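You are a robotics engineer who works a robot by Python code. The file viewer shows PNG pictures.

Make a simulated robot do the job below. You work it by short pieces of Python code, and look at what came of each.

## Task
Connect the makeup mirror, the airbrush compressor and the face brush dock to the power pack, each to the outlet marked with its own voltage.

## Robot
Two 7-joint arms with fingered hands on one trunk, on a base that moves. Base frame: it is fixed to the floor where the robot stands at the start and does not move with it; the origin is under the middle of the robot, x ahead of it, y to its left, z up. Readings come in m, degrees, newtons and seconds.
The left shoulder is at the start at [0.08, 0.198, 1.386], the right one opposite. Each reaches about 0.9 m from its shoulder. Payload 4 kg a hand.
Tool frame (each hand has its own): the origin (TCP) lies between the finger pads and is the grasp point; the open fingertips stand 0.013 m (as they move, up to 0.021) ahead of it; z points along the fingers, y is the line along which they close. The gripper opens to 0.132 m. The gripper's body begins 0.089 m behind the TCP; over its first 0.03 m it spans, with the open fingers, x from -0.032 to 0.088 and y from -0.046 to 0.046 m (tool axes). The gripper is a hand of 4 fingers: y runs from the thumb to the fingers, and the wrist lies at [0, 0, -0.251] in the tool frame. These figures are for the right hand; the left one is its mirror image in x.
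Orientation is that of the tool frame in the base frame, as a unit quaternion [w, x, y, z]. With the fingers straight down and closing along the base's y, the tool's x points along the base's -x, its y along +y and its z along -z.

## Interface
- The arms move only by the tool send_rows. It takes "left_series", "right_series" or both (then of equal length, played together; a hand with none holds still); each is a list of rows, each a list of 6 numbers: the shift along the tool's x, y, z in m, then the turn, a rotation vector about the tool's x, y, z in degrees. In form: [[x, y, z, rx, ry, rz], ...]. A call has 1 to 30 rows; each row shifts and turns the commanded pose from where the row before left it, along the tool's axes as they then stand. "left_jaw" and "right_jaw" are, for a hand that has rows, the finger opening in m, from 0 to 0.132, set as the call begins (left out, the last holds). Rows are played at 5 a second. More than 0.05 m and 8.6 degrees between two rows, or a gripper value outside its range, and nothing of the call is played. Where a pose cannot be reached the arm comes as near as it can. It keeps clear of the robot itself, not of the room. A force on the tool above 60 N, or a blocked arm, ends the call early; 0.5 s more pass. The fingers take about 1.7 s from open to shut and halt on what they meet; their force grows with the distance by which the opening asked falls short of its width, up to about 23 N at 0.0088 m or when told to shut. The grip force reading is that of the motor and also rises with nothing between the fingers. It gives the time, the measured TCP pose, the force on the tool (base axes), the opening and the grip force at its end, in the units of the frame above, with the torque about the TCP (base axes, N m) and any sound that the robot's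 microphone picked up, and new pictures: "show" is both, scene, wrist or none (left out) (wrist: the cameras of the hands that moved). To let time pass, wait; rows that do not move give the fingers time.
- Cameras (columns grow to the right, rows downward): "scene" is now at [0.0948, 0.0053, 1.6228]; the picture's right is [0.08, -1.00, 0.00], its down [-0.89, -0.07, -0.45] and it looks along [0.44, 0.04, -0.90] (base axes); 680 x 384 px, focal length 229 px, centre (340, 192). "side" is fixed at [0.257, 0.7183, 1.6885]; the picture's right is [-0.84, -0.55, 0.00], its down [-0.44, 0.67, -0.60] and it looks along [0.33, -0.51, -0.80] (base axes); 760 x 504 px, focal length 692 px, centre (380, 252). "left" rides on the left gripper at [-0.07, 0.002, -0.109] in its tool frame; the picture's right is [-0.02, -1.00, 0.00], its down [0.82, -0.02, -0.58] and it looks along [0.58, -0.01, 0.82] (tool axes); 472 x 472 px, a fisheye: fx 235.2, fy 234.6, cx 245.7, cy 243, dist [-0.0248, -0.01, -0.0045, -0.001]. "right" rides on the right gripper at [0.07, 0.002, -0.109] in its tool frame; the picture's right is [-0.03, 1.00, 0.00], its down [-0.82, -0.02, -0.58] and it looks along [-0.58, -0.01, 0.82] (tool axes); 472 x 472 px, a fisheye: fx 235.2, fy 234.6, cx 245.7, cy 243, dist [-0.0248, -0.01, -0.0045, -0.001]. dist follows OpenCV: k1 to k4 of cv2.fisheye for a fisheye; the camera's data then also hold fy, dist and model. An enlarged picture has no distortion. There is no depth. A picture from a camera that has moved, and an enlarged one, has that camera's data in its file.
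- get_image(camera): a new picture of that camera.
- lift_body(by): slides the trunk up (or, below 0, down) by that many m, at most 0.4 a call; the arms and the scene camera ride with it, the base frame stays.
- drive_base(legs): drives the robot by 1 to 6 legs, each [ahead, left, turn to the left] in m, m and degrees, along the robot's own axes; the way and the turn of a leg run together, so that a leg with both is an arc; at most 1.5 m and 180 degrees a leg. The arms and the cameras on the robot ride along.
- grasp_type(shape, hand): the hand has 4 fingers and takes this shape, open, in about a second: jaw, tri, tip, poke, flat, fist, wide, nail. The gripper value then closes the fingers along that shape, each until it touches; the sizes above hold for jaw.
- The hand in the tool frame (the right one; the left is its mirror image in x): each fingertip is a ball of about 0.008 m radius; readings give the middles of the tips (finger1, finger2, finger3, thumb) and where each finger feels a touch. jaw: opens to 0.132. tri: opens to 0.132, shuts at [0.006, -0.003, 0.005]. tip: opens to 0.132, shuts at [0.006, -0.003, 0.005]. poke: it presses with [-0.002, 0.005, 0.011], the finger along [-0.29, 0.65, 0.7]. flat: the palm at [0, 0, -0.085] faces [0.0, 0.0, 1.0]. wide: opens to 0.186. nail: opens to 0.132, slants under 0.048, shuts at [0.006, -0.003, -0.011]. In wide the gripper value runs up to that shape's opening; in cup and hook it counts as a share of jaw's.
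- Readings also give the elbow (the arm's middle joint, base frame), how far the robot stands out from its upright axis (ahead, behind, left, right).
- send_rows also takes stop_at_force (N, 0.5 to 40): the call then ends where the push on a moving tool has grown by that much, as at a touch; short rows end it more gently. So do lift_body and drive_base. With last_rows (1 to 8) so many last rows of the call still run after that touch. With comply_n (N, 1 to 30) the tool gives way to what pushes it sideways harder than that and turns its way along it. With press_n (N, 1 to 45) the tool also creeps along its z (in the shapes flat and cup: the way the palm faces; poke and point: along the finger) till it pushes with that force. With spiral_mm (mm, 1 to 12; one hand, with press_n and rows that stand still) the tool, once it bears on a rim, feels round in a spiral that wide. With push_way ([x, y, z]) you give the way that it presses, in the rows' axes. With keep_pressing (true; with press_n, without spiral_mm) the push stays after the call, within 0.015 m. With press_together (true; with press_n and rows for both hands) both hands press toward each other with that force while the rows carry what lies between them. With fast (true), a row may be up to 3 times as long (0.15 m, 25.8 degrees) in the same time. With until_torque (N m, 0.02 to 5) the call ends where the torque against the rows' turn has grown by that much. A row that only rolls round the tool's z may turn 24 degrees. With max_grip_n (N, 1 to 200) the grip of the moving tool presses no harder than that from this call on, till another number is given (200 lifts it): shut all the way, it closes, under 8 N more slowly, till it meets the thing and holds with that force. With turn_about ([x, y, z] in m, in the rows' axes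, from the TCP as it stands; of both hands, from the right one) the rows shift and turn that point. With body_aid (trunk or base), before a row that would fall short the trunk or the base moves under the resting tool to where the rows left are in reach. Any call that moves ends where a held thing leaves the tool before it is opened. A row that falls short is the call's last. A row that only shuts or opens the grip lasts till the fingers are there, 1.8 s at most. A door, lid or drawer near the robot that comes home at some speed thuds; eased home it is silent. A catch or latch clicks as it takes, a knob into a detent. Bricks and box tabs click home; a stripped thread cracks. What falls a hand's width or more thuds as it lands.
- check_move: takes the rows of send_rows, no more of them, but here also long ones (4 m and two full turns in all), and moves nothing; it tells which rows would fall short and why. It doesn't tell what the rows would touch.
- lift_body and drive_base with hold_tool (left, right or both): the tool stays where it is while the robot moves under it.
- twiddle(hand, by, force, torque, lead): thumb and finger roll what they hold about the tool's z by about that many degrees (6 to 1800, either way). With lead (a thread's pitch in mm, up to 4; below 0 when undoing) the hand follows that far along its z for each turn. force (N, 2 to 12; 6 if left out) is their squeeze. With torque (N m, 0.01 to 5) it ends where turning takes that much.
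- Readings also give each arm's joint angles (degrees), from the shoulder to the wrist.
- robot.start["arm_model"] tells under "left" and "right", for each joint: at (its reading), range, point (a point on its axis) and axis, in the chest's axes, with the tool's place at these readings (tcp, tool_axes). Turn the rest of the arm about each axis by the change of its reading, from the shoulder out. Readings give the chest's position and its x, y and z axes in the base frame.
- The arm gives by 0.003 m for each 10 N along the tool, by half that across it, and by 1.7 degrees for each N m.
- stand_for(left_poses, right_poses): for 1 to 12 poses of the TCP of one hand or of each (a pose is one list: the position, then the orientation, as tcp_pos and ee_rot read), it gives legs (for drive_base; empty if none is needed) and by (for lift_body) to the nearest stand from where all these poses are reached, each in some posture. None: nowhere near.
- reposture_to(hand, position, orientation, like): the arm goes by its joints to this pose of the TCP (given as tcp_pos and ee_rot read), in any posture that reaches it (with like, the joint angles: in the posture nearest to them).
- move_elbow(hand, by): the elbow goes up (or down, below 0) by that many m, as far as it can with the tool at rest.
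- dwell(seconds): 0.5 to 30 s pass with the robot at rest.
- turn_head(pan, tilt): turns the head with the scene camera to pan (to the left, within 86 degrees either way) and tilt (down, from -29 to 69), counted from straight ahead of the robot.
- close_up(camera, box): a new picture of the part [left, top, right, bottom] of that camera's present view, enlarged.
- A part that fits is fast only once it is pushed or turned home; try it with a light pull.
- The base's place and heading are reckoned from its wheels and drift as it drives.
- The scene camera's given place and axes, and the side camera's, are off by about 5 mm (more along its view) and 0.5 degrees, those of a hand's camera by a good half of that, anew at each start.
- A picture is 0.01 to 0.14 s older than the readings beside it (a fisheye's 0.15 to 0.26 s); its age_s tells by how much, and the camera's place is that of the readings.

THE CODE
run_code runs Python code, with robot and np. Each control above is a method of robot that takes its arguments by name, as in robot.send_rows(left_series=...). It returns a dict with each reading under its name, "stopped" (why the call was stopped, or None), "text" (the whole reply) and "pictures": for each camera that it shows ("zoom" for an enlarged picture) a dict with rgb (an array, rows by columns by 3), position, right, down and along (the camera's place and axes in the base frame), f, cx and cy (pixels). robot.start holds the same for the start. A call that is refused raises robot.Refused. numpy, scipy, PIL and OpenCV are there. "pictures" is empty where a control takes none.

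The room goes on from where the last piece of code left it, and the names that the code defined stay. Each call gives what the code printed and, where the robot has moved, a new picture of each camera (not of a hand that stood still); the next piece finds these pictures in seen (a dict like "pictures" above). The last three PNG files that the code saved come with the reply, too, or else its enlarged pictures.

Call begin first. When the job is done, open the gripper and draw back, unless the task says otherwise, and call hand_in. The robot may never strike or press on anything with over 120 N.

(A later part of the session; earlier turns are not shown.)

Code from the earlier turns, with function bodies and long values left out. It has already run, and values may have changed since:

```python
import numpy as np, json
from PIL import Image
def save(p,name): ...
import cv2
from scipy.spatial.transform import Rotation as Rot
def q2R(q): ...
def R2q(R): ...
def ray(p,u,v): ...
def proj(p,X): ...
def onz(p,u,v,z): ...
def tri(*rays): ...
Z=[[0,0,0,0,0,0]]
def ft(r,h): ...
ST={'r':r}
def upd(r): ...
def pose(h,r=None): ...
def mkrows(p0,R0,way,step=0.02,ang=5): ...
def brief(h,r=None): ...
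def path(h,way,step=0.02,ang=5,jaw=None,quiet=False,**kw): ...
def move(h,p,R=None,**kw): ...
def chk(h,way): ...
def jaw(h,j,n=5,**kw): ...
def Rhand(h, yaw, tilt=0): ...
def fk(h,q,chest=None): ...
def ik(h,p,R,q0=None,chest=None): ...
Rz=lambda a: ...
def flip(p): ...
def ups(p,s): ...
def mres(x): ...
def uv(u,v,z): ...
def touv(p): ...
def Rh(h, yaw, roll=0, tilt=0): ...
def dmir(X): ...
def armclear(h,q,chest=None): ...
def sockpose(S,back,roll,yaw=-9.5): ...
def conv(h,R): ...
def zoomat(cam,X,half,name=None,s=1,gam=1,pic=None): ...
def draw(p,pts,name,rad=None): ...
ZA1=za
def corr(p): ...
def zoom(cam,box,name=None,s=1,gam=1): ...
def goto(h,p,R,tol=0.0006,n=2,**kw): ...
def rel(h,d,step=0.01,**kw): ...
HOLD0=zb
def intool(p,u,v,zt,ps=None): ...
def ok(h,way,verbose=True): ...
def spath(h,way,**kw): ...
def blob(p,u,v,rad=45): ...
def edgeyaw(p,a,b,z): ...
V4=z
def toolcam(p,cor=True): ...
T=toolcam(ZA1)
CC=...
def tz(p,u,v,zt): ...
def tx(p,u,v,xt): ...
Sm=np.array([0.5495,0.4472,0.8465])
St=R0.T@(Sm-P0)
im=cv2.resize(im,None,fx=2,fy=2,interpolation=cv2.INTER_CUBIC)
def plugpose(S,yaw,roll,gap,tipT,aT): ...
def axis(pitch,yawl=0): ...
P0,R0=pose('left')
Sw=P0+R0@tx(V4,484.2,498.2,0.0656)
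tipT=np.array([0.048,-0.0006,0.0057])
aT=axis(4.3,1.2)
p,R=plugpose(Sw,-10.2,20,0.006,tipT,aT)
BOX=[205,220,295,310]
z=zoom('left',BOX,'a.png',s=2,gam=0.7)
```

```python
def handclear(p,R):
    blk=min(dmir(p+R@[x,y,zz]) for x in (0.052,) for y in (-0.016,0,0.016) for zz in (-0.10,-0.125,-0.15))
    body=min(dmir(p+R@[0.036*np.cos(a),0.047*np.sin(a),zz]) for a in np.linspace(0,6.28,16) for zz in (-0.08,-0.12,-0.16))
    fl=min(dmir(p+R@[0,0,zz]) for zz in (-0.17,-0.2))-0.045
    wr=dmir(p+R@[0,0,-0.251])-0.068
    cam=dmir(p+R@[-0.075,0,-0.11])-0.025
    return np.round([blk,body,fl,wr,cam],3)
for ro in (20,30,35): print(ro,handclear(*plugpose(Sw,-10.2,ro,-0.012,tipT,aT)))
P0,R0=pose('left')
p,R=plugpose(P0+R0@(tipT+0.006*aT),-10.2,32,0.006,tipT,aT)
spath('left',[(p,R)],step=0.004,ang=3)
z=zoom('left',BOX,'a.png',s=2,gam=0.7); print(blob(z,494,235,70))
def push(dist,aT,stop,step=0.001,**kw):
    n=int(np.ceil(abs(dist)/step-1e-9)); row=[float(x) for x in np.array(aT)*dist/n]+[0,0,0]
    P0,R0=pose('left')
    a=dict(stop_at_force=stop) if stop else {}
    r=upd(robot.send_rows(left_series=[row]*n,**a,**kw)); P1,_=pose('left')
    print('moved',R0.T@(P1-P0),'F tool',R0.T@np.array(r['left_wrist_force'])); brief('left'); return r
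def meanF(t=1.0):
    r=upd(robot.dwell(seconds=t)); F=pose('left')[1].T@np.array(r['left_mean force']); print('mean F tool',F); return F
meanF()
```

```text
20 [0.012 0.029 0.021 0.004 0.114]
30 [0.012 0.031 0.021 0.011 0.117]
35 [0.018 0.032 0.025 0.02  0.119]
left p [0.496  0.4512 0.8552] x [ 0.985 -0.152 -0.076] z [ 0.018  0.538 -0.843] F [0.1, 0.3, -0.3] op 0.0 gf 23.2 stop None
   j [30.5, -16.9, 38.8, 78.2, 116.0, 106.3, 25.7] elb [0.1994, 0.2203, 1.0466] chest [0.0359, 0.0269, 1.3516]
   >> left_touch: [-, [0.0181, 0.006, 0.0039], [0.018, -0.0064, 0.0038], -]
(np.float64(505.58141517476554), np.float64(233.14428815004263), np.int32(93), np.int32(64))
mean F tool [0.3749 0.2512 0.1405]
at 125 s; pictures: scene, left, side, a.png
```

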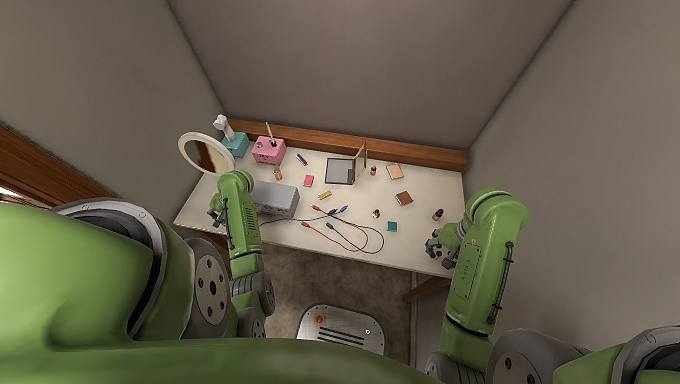

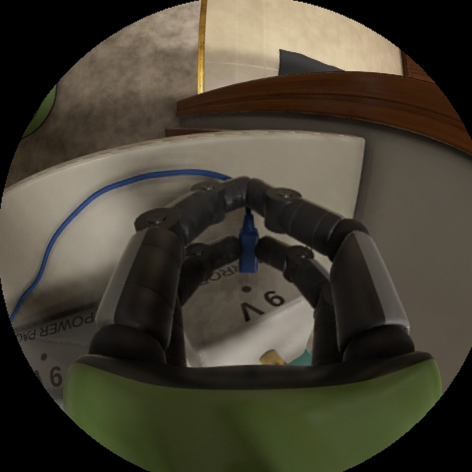

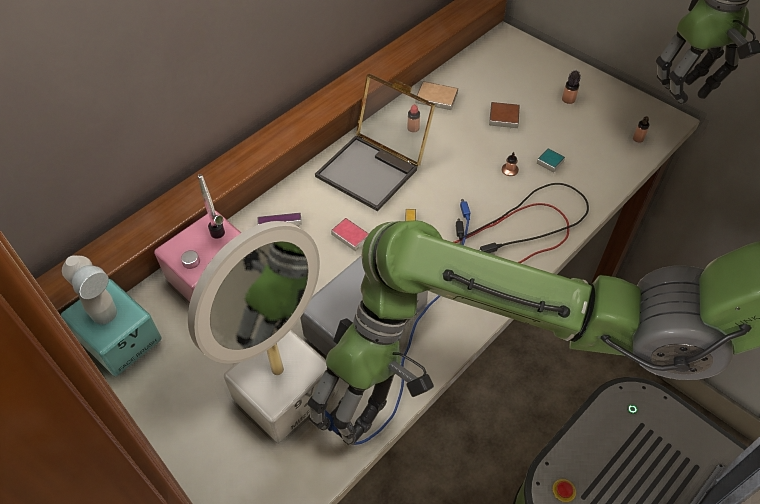

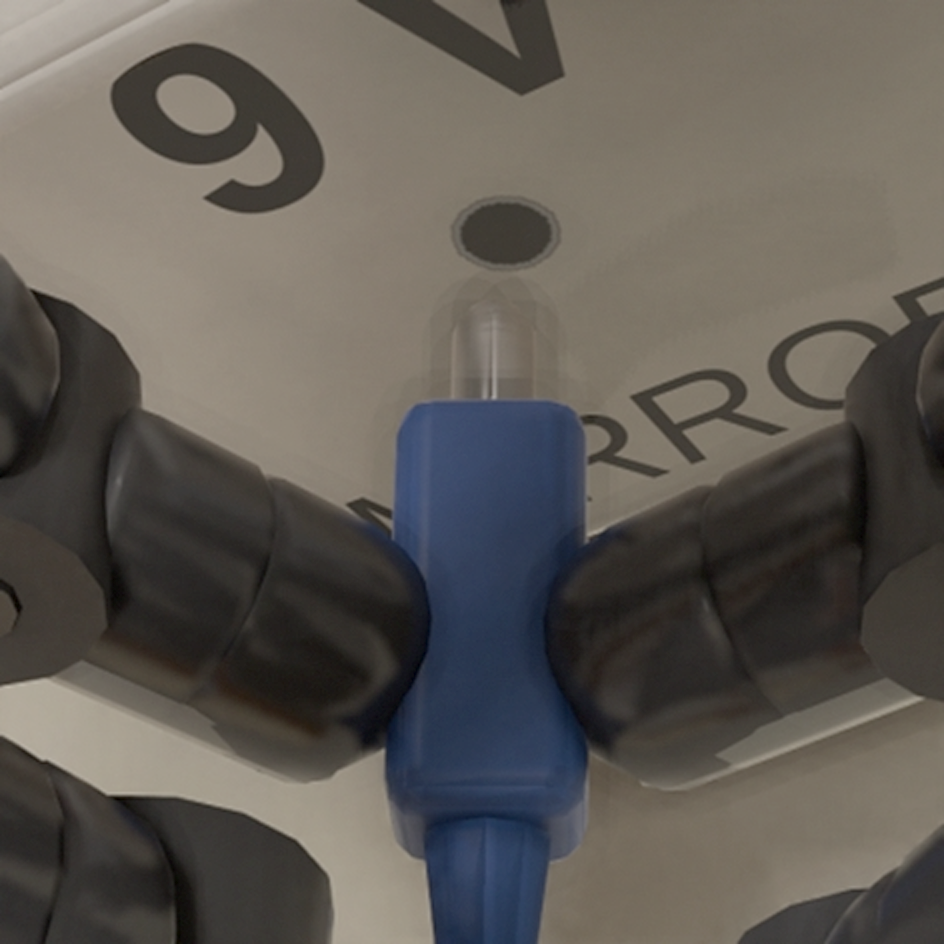

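```python
def trow(d): 
    r=upd(robot.send_rows(left_series=[[float(x) for x in d]+[0,0,0]]+Z)); return r
trow([0,0.0008,0])
push(0.013,aT,2.5)
meanF()
z=zoom('left',BOX,'a.png',s=2,gam=0.7)
```

```text
moved [ 0.0133 -0.0007 -0.0025] F tool [-0.6522 -0.2302  0.2042]
left p [0.5088 0.4481 0.8561] x [ 0.985 -0.152 -0.076] z [ 0.018  0.538 -0.843] F [-0.6, 0.4, 0.0] op 0.0 gf 23.2 stop None
   j [29.3, -14.7, 38.3, 76.2, 115.5, 106.8, 26.5] elb [0.2118, 0.2226, 1.0506] chest [0.036, 0.027, 1.3516]
   >> left_touch: [-, [0.018, 0.0058, 0.0039], [0.0199, -0.0062, 0.0044], -]
mean F tool [ 0.0516 -0.0114 -0.1517]
at 130 s; pictures: scene, left, side, a.png
```

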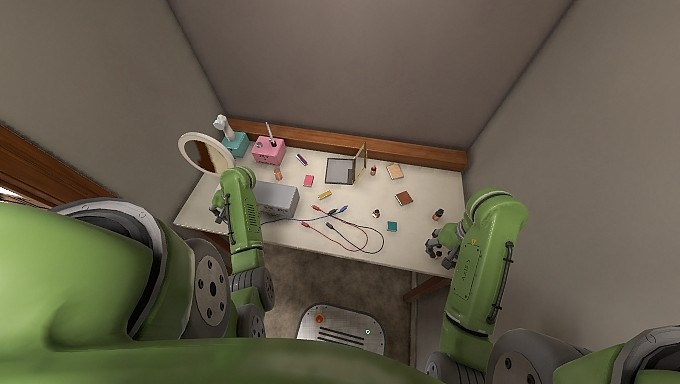

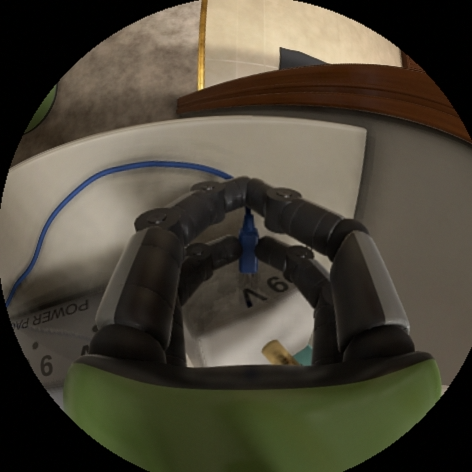

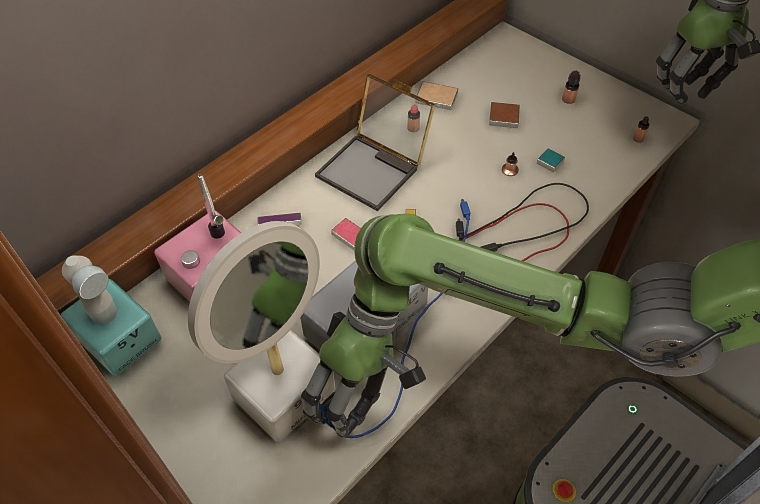

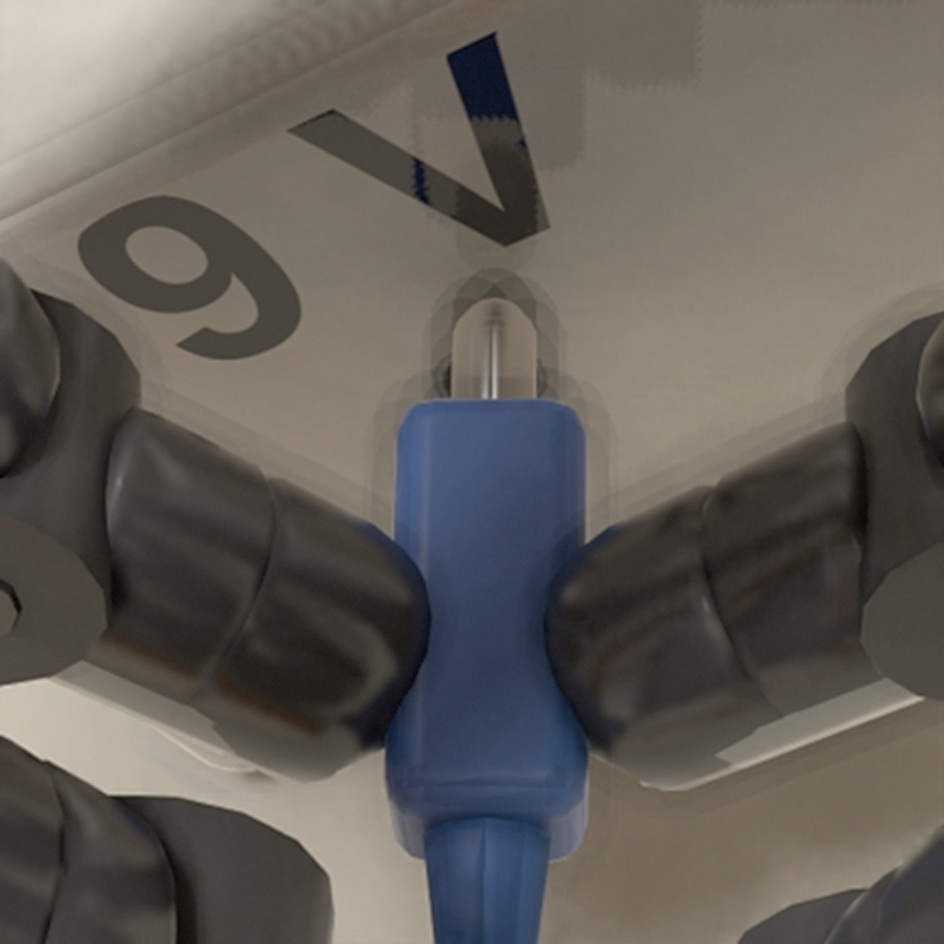

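```python
T=toolcam(z); mv=np.array([0,0.0008,0])+0.013*aT
for a,b in [((521,96),(506,245)),((565,77),(550,227)),((205,198),(177,345)),((505.6,233),(493,380))]:
    o1,d1=ray(T,*a); o2,d2=ray(T,*b); X,e=tri((o1-mv,d1),(o2,d2)); print(X,e,'along axis from tip',(X-tipT)@aT)
print(ST['r']['left_tcp_pos'])
zc=zoom('side',[280,370,370,440],'b.png',s=1.3,gam=0.7)
zs=zoom('scene',[195,165,275,235],'c.png',s=1.3,gam=0.7)
```

```text
[ 0.0421  0.0007 -0.0062] [4.826364192625694e-05, 4.8263641926257526e-05] along axis from tip -0.004994665483620143
[ 0.0416  0.0035 -0.0083] [0.00010452752426351937, 0.00010452752426351758] along axis from tip -0.005403292923898165
[ 0.041  -0.021   0.0021] [4.8233595132042894e-05, 4.823359513203896e-05] along axis from tip -0.0062863604936358956
[ 0.041  -0.0003  0.0049] [2.6791054925488655e-05, 2.6791054925489394e-05] along axis from tip -0.006881679960745076
[0.5088, 0.4483, 0.8562]
at 134 s; pictures: b.png, c.png
```

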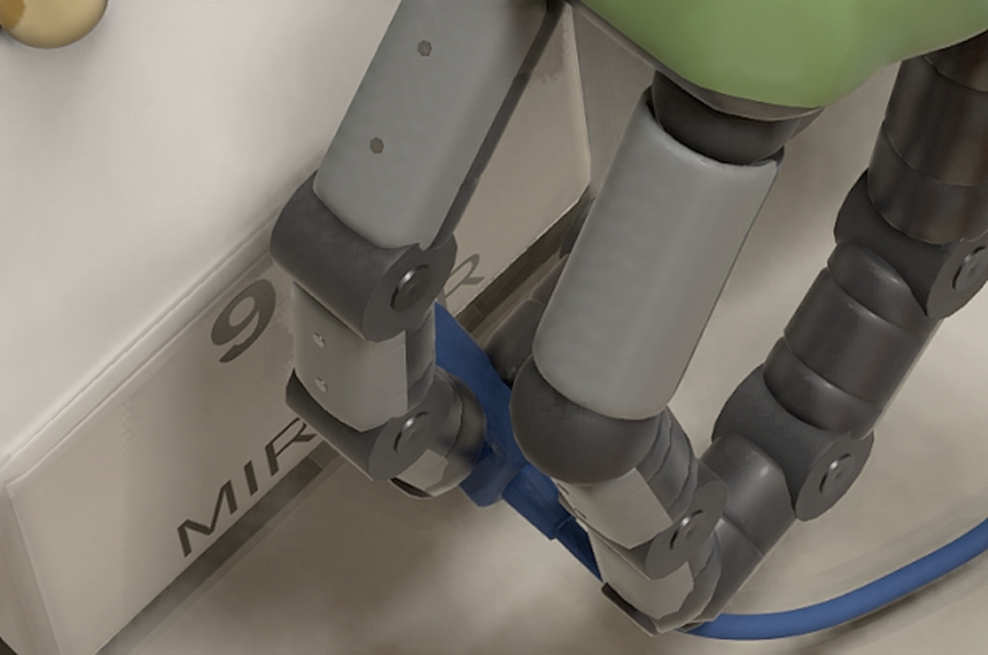

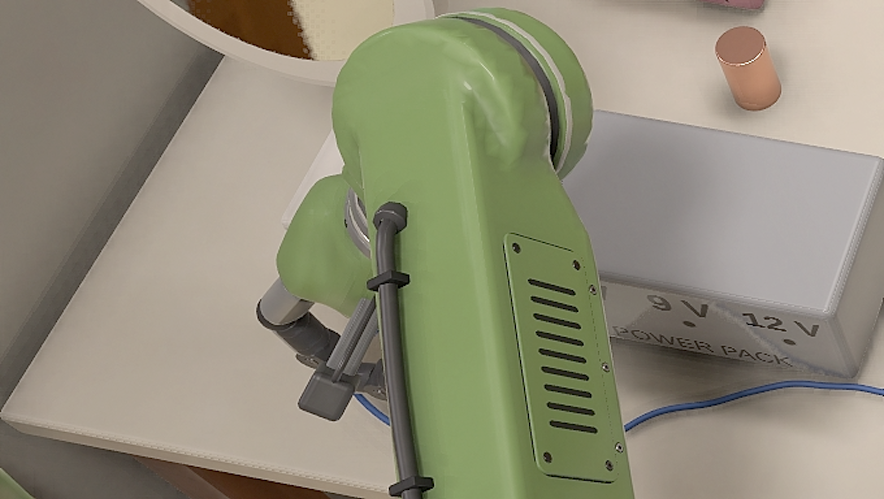

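```python
push(0.010,aT,2.0,step=0.0007)
meanF()
z=zoom('left',BOX,'a.png',s=2,gam=0.7)
P0,R0=pose('left'); print('tip world',P0+R0@tipT)
```

```text
moved [0.0011 0.0002 0.0012] F tool [-1.0384  0.4584  0.0407]
left p [0.5099 0.4486 0.855 ] x [ 0.985 -0.152 -0.076] z [ 0.018  0.538 -0.843] F [-1.1, -0.2, -0.2] op 0.0 gf 23.4 stop stopped in row 6 (left hand): the force on the tool changed by as much as was asked; the commanded pose now lies on the row's line, as far along as the tool got
   j [29.3, -14.2, 38.2, 75.8, 115.5, 106.9, 26.5] elb [0.2134, 0.2218, 1.0517] chest [0.0359, 0.027, 1.3516]
   >> left_touch: [-, [0.0175, 0.006, 0.0036], [0.0181, -0.0062, 0.0031], -]
mean F tool [-0.9105  0.2354  0.3839]
tip world [0.5574 0.4449 0.8469]
at 140 s; pictures: scene, side, a.png
```

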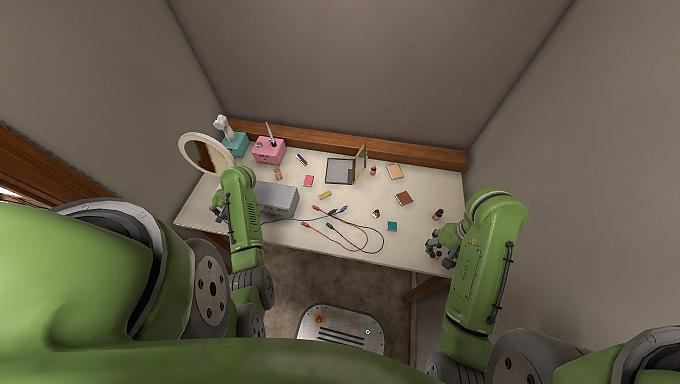

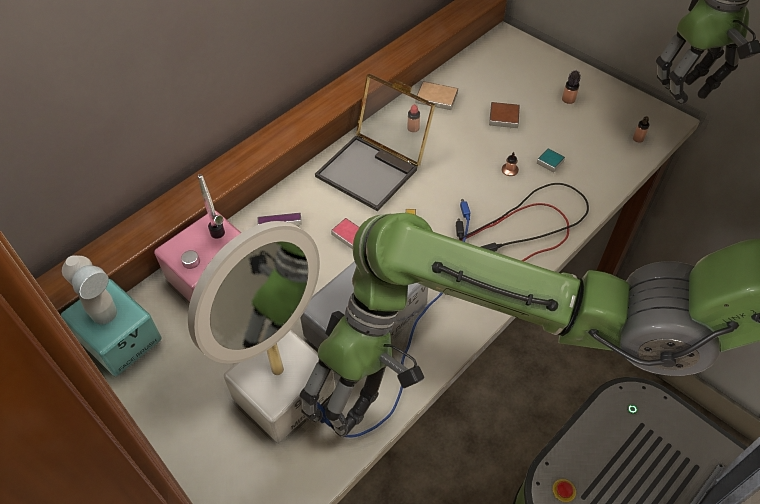

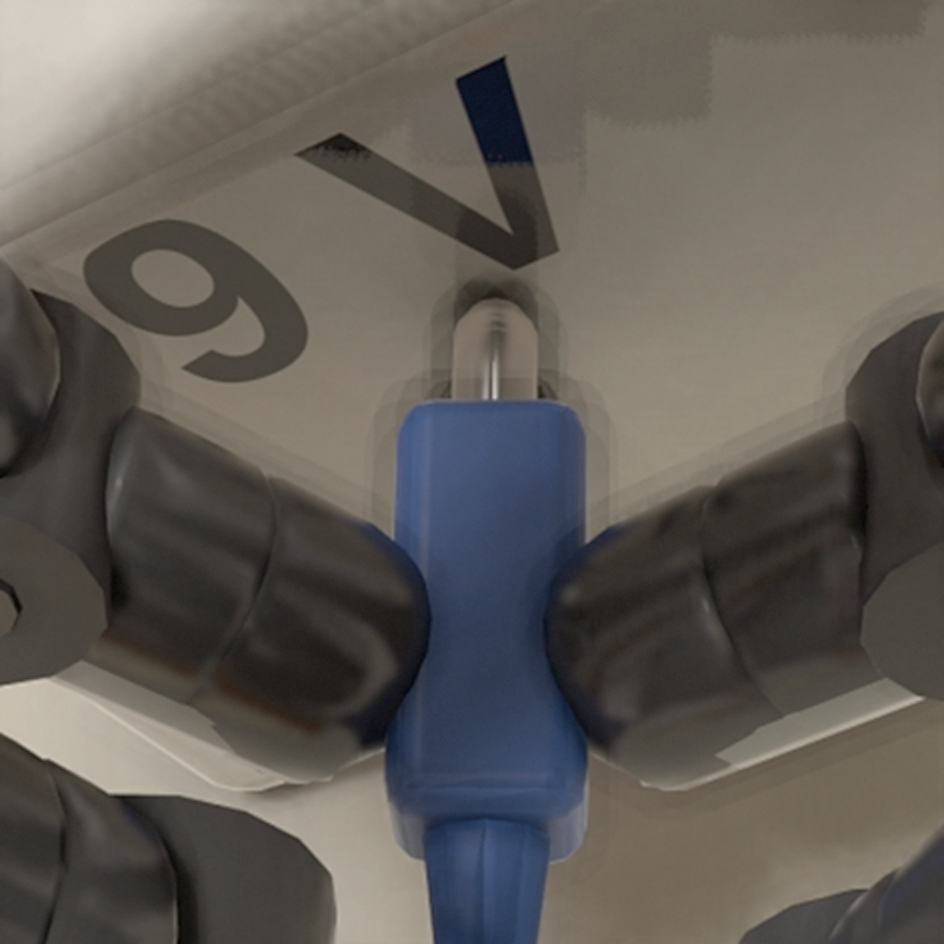

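```python
def onface(z,u,v,X0,n):
    o,dd=ray(toolcam(z),u,v); return o+dd*((X0-o)@n)/(dd@n)
H=onface(z,498.5,404,tipT,aT); off=H-tipT; print(H,off,'world',P0+R0@H)
SM=P0+R0@H
push(-0.006,aT,None,step=0.003)
trow(off/2);trow(off/2)
z=zoom('left',BOX,'a.png',s=2,gam=0.7); b=blob(z,494,245,70); print(b, onface(z,b[0],b[1],tipT+0.006*aT,aT)-(tipT+0.006*aT))
```

```text
[ 0.0488 -0.0002  0.0156] [0.0008 0.0004 0.0099] world [0.5583 0.4498 0.8382]
moved [-0.0045  0.0012 -0.0013] F tool [ 0.091  -0.0939 -0.3048]
left p [0.5052 0.4476 0.8558] x [ 0.985 -0.153 -0.074] z [ 0.02   0.538 -0.843] F [0.1, -0.1, 0.3] op 0.0 gf 22.9 stop None
   j [29.6, -15.4, 38.5, 76.9, 115.6, 106.8, 26.2] elb [0.2071, 0.2196, 1.0467] chest [0.0358, 0.0269, 1.3516]
   >> left_touch: [-, [0.0179, 0.0056, 0.0041], [0.0178, -0.0063, 0.0042], -]
(np.float64(498.3618538324421), np.float64(247.56541889483066), np.int32(98), np.int32(83)) [0.     0.0004 0.0001]
at 146 s; pictures: scene, left, side, a.png
```

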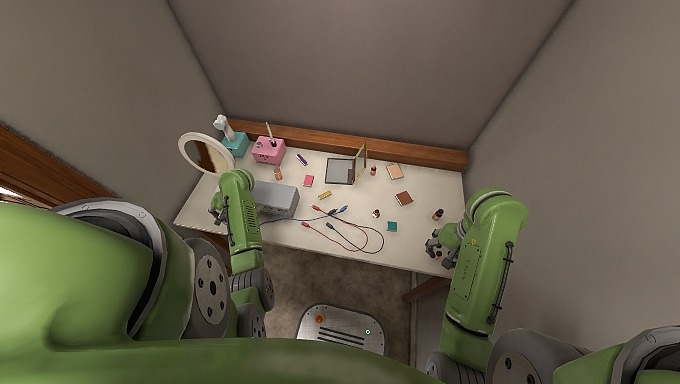

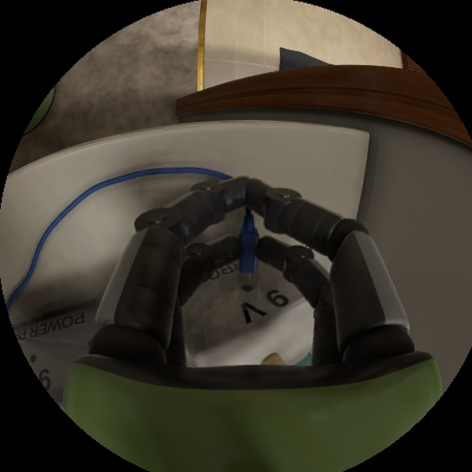

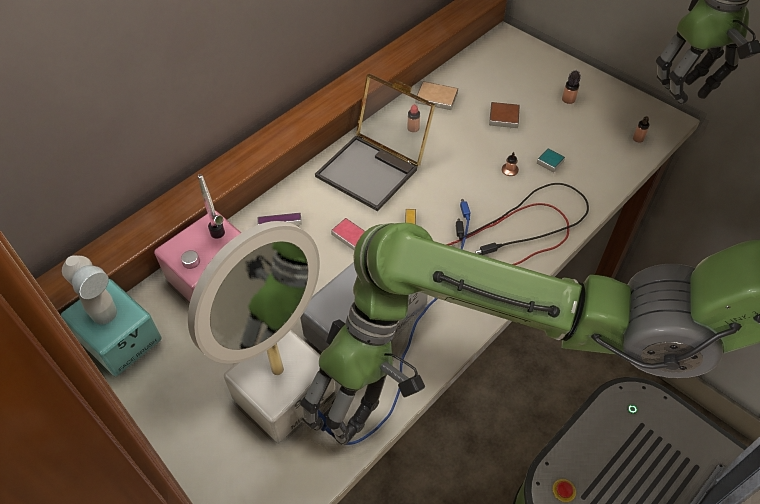

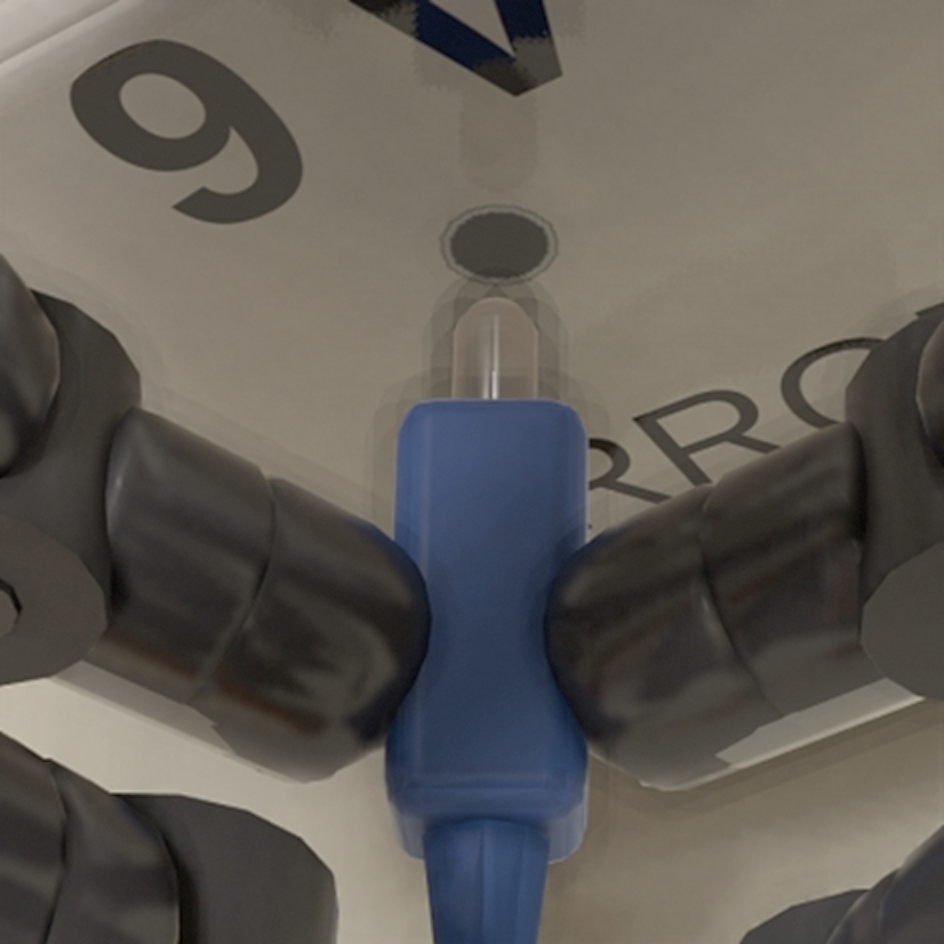

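```python
MREF=zoom('side',[200,300,360,450],None)
push(0.020,aT,3.0,step=0.001)
meanF()
z=zoom('left',BOX,'a.png',s=2,gam=0.7)
P0,R0=pose('left'); print('depth',(P0+R0@tipT-SM)@(Rz(-10.2)@[1,0,0]))
```

```text
moved [ 0.0076  0.0001 -0.0011] F tool [-0.7569 -0.9067 -0.3081]
left p [0.514  0.4526 0.847 ] x [ 0.986 -0.149 -0.073] z [ 0.019  0.538 -0.843] F [-0.6, 0.7, 0.8] op 0.0 gf 23.0 stop stopped in row 10 (left hand): the force on the tool changed by as much as was asked; the commanded pose now lies on the row's line, as far along as the tool got
   j [29.8, -12.8, 36.7, 74.6, 116.5, 104.9, 27.8] elb [0.2192, 0.2214, 1.0526] chest [0.0359, 0.0271, 1.3516]
   >> left_touch: [-, [0.0169, 0.0058, 0.0047], [0.019, -0.0061, 0.0041], -]
mean F tool [-0.7758 -0.4622  0.4664]
depth 0.0033572404217933308
at 153 s; pictures: scene, left, side, a.png
```

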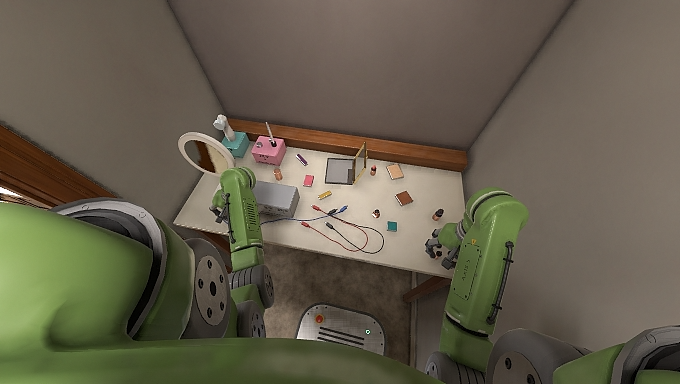

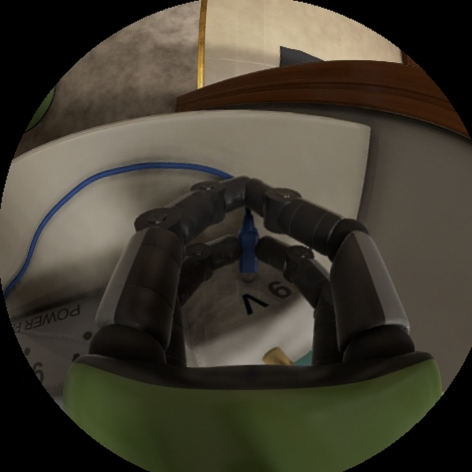

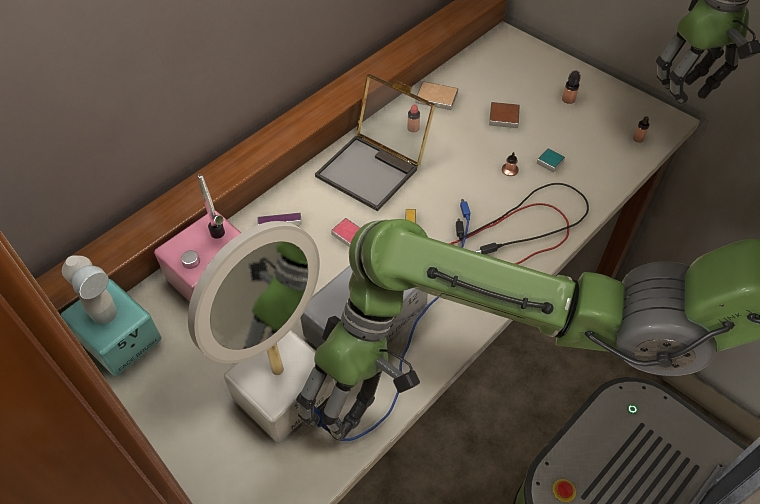

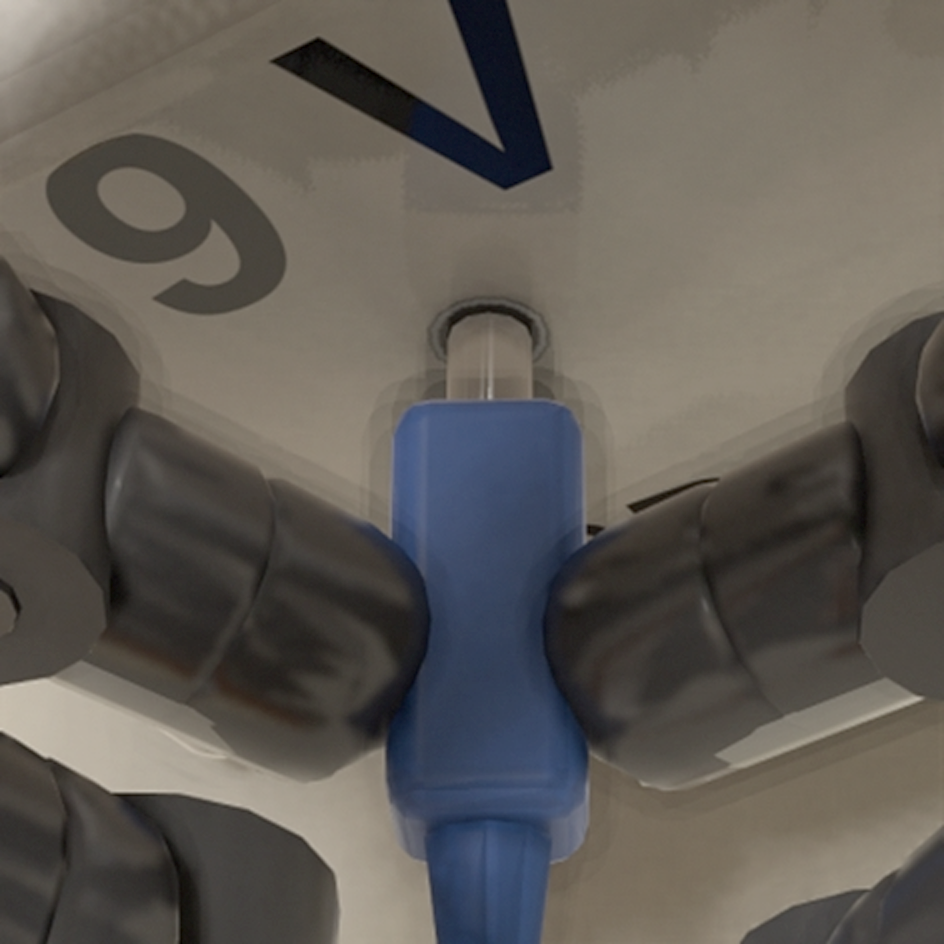

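```python
trow([0,-0.0003,0])
r=push(0.012,aT,8.0,step=0.001)
meanF()
z=zoom('left',BOX,'a.png',s=2,gam=0.7)
P0,R0=pose('left'); print('depth',(P0+R0@tipT-SM)@(Rz(-10.2)@[1,0,0]))
def diffimg(ref,box,name,cam='side'):
    z2=zoom(cam,box,None); a=np.asarray(ref['rgb']).astype(float); b=np.asarray(z2['rgb']).astype(float)
    im=np.dstack([a.mean(2),b.mean(2),b.mean(2)]); Image.fromarray(np.clip(im*1.3,0,255).astype('uint8')).save(name)
diffimg(MREF,[200,300,360,450],'b.png')
```

```text
moved [-0.0003  0.0009  0.0003] F tool [-4.2661 -0.6164  0.2838]
left p [0.5136 0.452  0.8463] x [ 0.986 -0.148 -0.076] z [ 0.015  0.538 -0.843] F [-4.1, 1.3, 0.4] op 0.0 gf 23.1 stop stopped in row 6 (left hand): the force on the tool changed by as much as was asked; the commanded pose now lies on the row's line, as far along as the tool got
   j [29.7, -12.3, 36.6, 74.0, 116.3, 105.2, 27.9] elb [0.219, 0.2219, 1.0484] chest [0.0364, 0.0277, 1.3528]
   >> left_touch: [-, [0.0176, 0.0066, 0.004], [0.0192, -0.0064, 0.0041], -]
mean F tool [-4.758  -0.5594  0.0476]
depth 0.003163703798016641
at 156 s; pictures: scene, side, a.png, b.png
```

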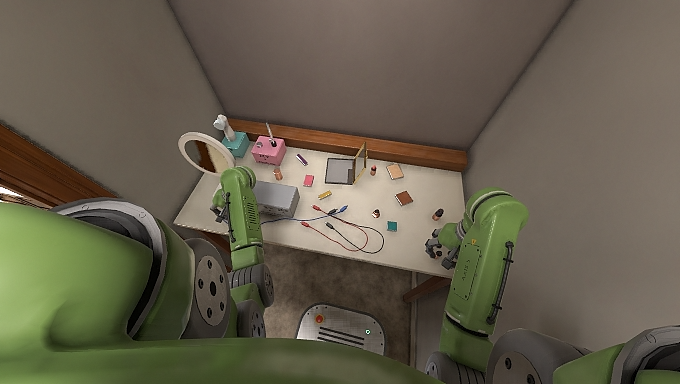

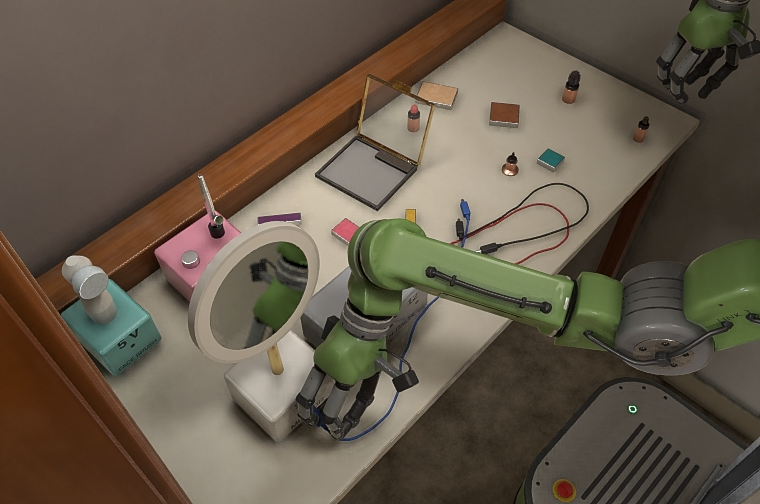

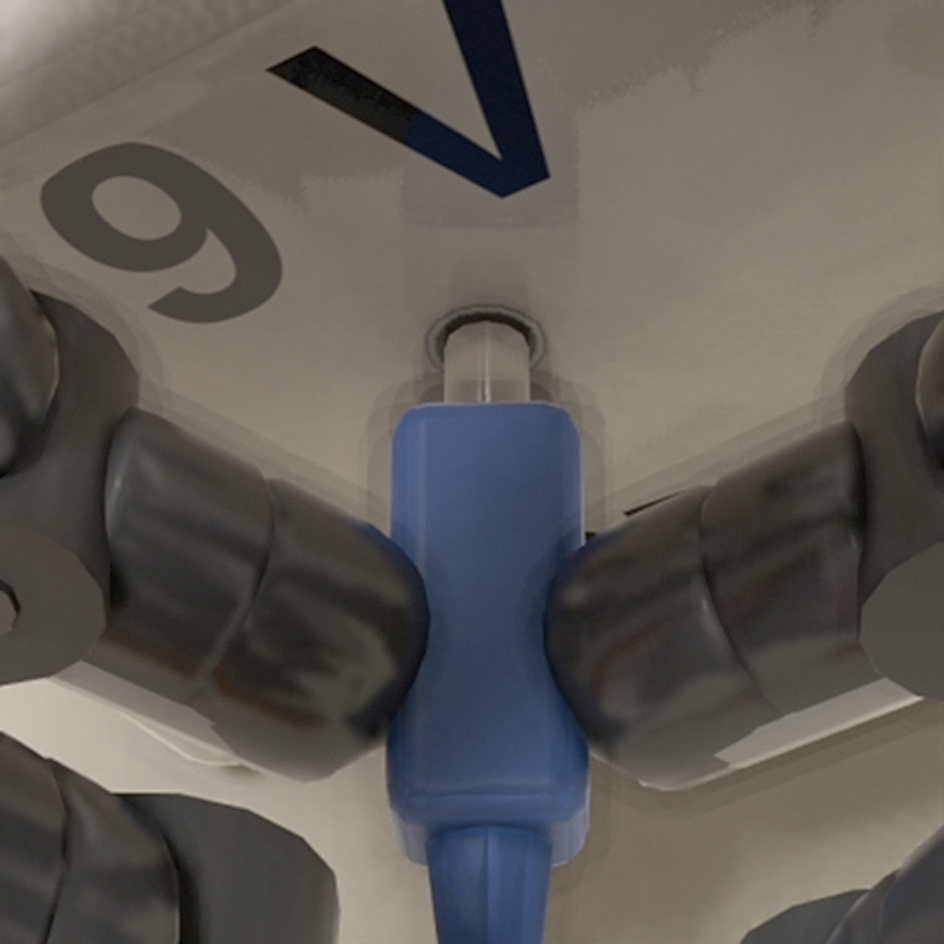

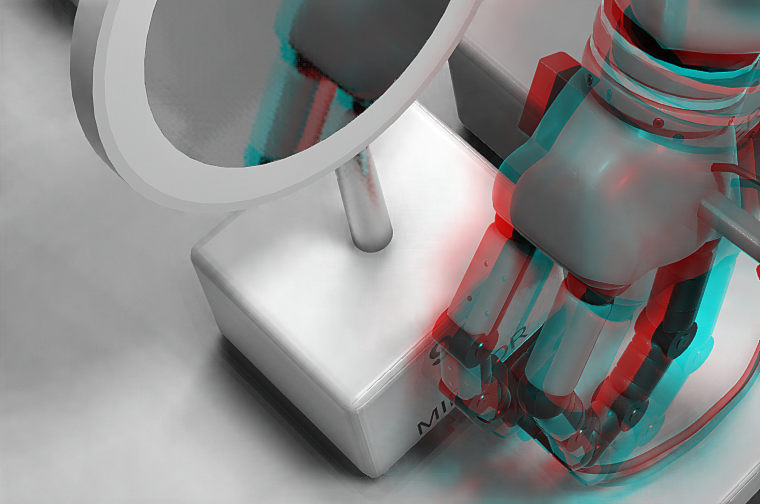

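```python
trow([0,-0.0005,0])
meanF()
r=push(0.012,aT,9.0,step=0.001)
meanF()
z=zoom('left',BOX,'a.png',s=2,gam=0.7)
P0,R0=pose('left'); print('depth',(P0+R0@tipT-SM)@(Rz(-10.2)@[1,0,0]))
diffimg(MREF,[200,300,360,450],'b.png')
```

```text
mean F tool [-3.04   -0.0135  0.0672]
moved [0.0018 0.0008 0.0014] F tool [-4.7922 -0.1614 -0.5181]
left p [0.5153 0.452  0.845 ] x [ 0.986 -0.149 -0.081] z [ 0.012  0.535 -0.845] F [-4.7, 0.6, 0.9] op 0.0 gf 23.2 stop stopped in row 7 (left hand): the force on the tool changed by as much as was asked; the commanded pose now lies on the row's line, as far along as the tool got
   j [29.6, -12.0, 36.5, 73.7, 116.2, 105.4, 27.7] elb [0.222, 0.223, 1.0528] chest [0.0361, 0.0275, 1.3528]
   >> left_touch: [-, [0.0181, 0.0054, 0.0043], [0.0191, -0.006, 0.004], -]
mean F tool [-4.5687  0.0044 -0.7328]
depth 0.004631754592305771
at 161 s; pictures: scene, side, a.png, b.png
```

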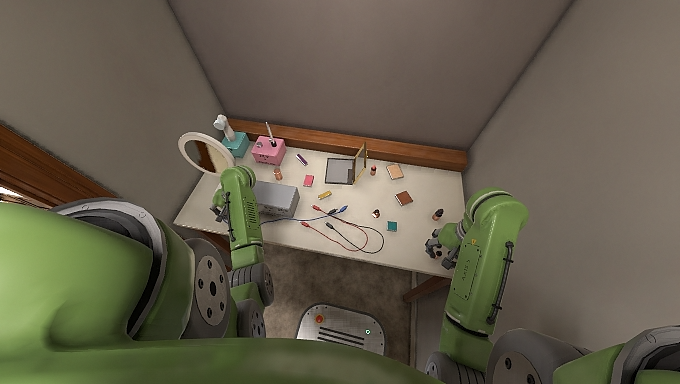

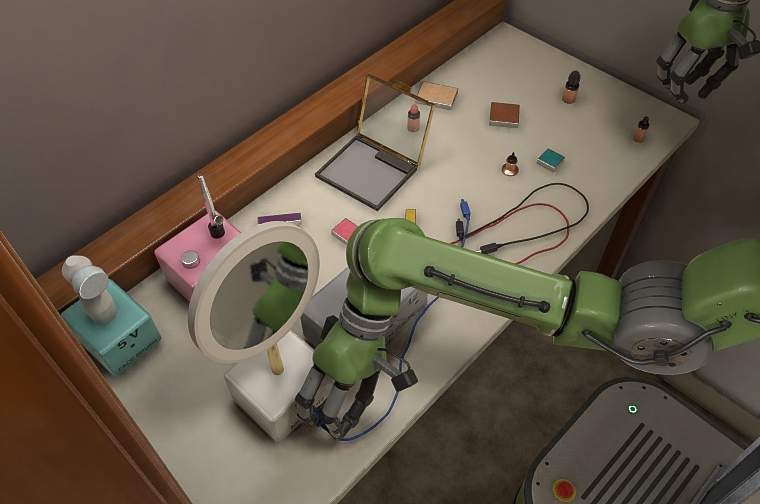

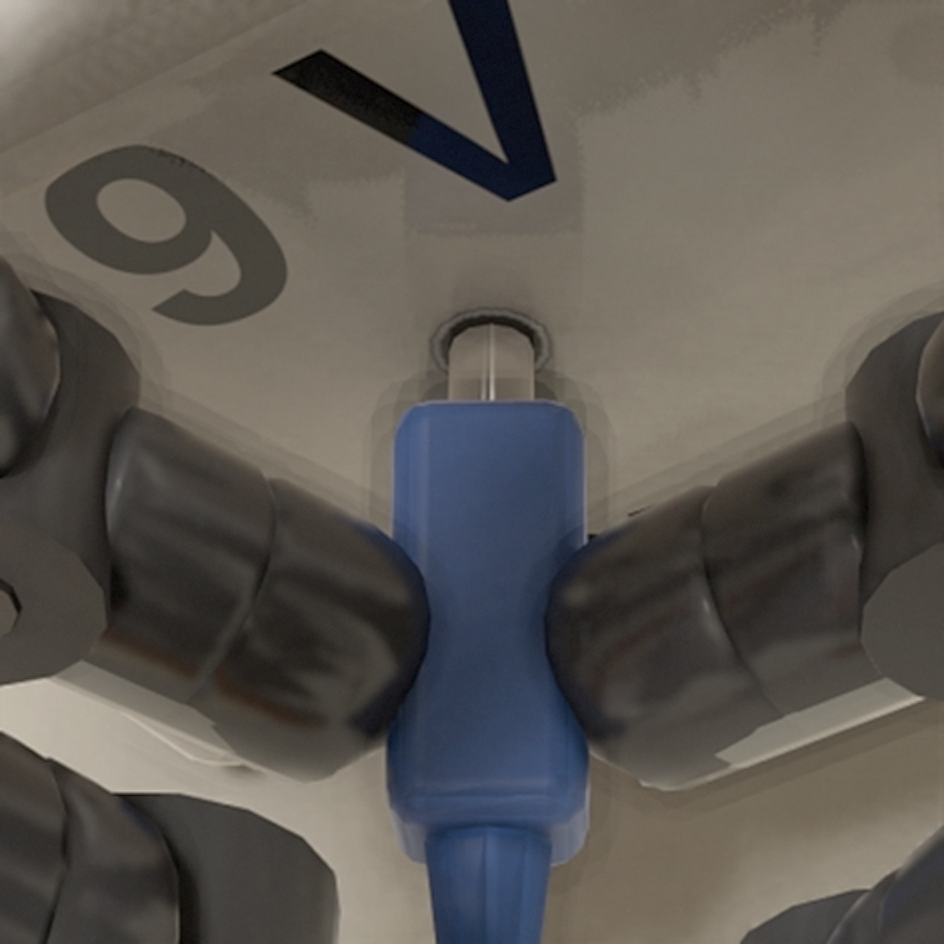

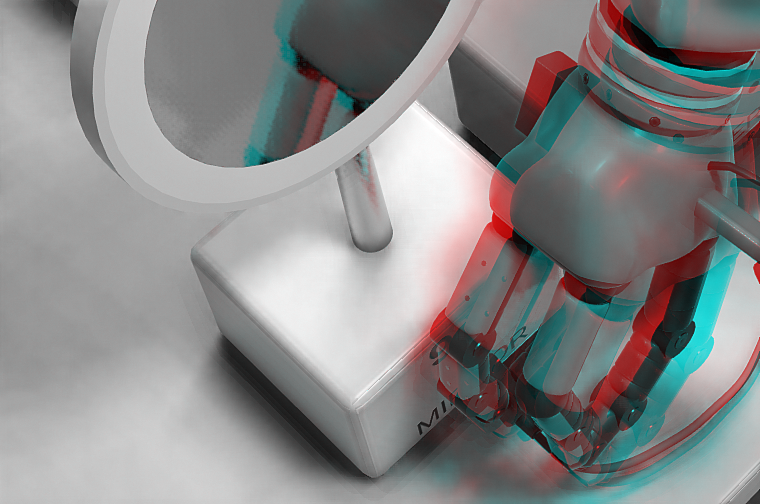

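```python
def steps(n,dstep,aT,fmax,S,yaw):
    for i in range(n):
        r=upd(robot.send_rows(left_series=[[float(x) for x in dstep*np.array(aT)]+[0,0,0]]+Z*3))
        P0,R0=pose('left'); F=R0.T@np.array(r['left_mean force'])
        snd=[l for l in r['text'].split('\n') if 'sound' in l.lower() or 'click' in l.lower()]
        print(i,'depth %.4f'%((P0+R0@tipT-S)@(Rz(yaw)@[1,0,0])),'F',F.round(1),'M',(R0.T@np.array(r['left_moment'])).round(2),r['stopped'],snd)
        if -F[0]>fmax or r['stopped']: break
steps(8,0.001,aT,16,SM,-10.2)
z=zoom('left',BOX,'a.png',s=2,gam=0.7)
diffimg(MREF,[200,300,360,450],'b.png')
```

```text
0 depth 0.0050 F [-6.5  0.2 -0.1] M [ 0.02 -0.05  0.01] None []
1 depth 0.0052 F [-8.7 -0.3  0.1] M [-0.06 -0.03 -0.02] None []
2 depth 0.0054 F [-10.5  -0.6   0.1] M [-0.01 -0.04 -0.03] None []
3 depth 0.0057 F [-12.5  -0.7  -0.1] M [ 0.01 -0.05 -0.02] None []
4 depth 0.0058 F [-12.8  -0.3  -0.2] M [-0.01 -0.01 -0.02] None []
5 depth 0.0059 F [-12.5  -0.4  -0.4] M [ 0.   -0.05 -0.05] None []
6 depth 0.0062 F [-13.5  -1.1  -0.6] M [-0.02 -0.05 -0.04] None []
7 depth 0.0091 F [-12.   -1.4   0. ] M [-0.01 -0.02 -0.05] None []
at 168 s; pictures: scene, left, side, a.png, b.png
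```

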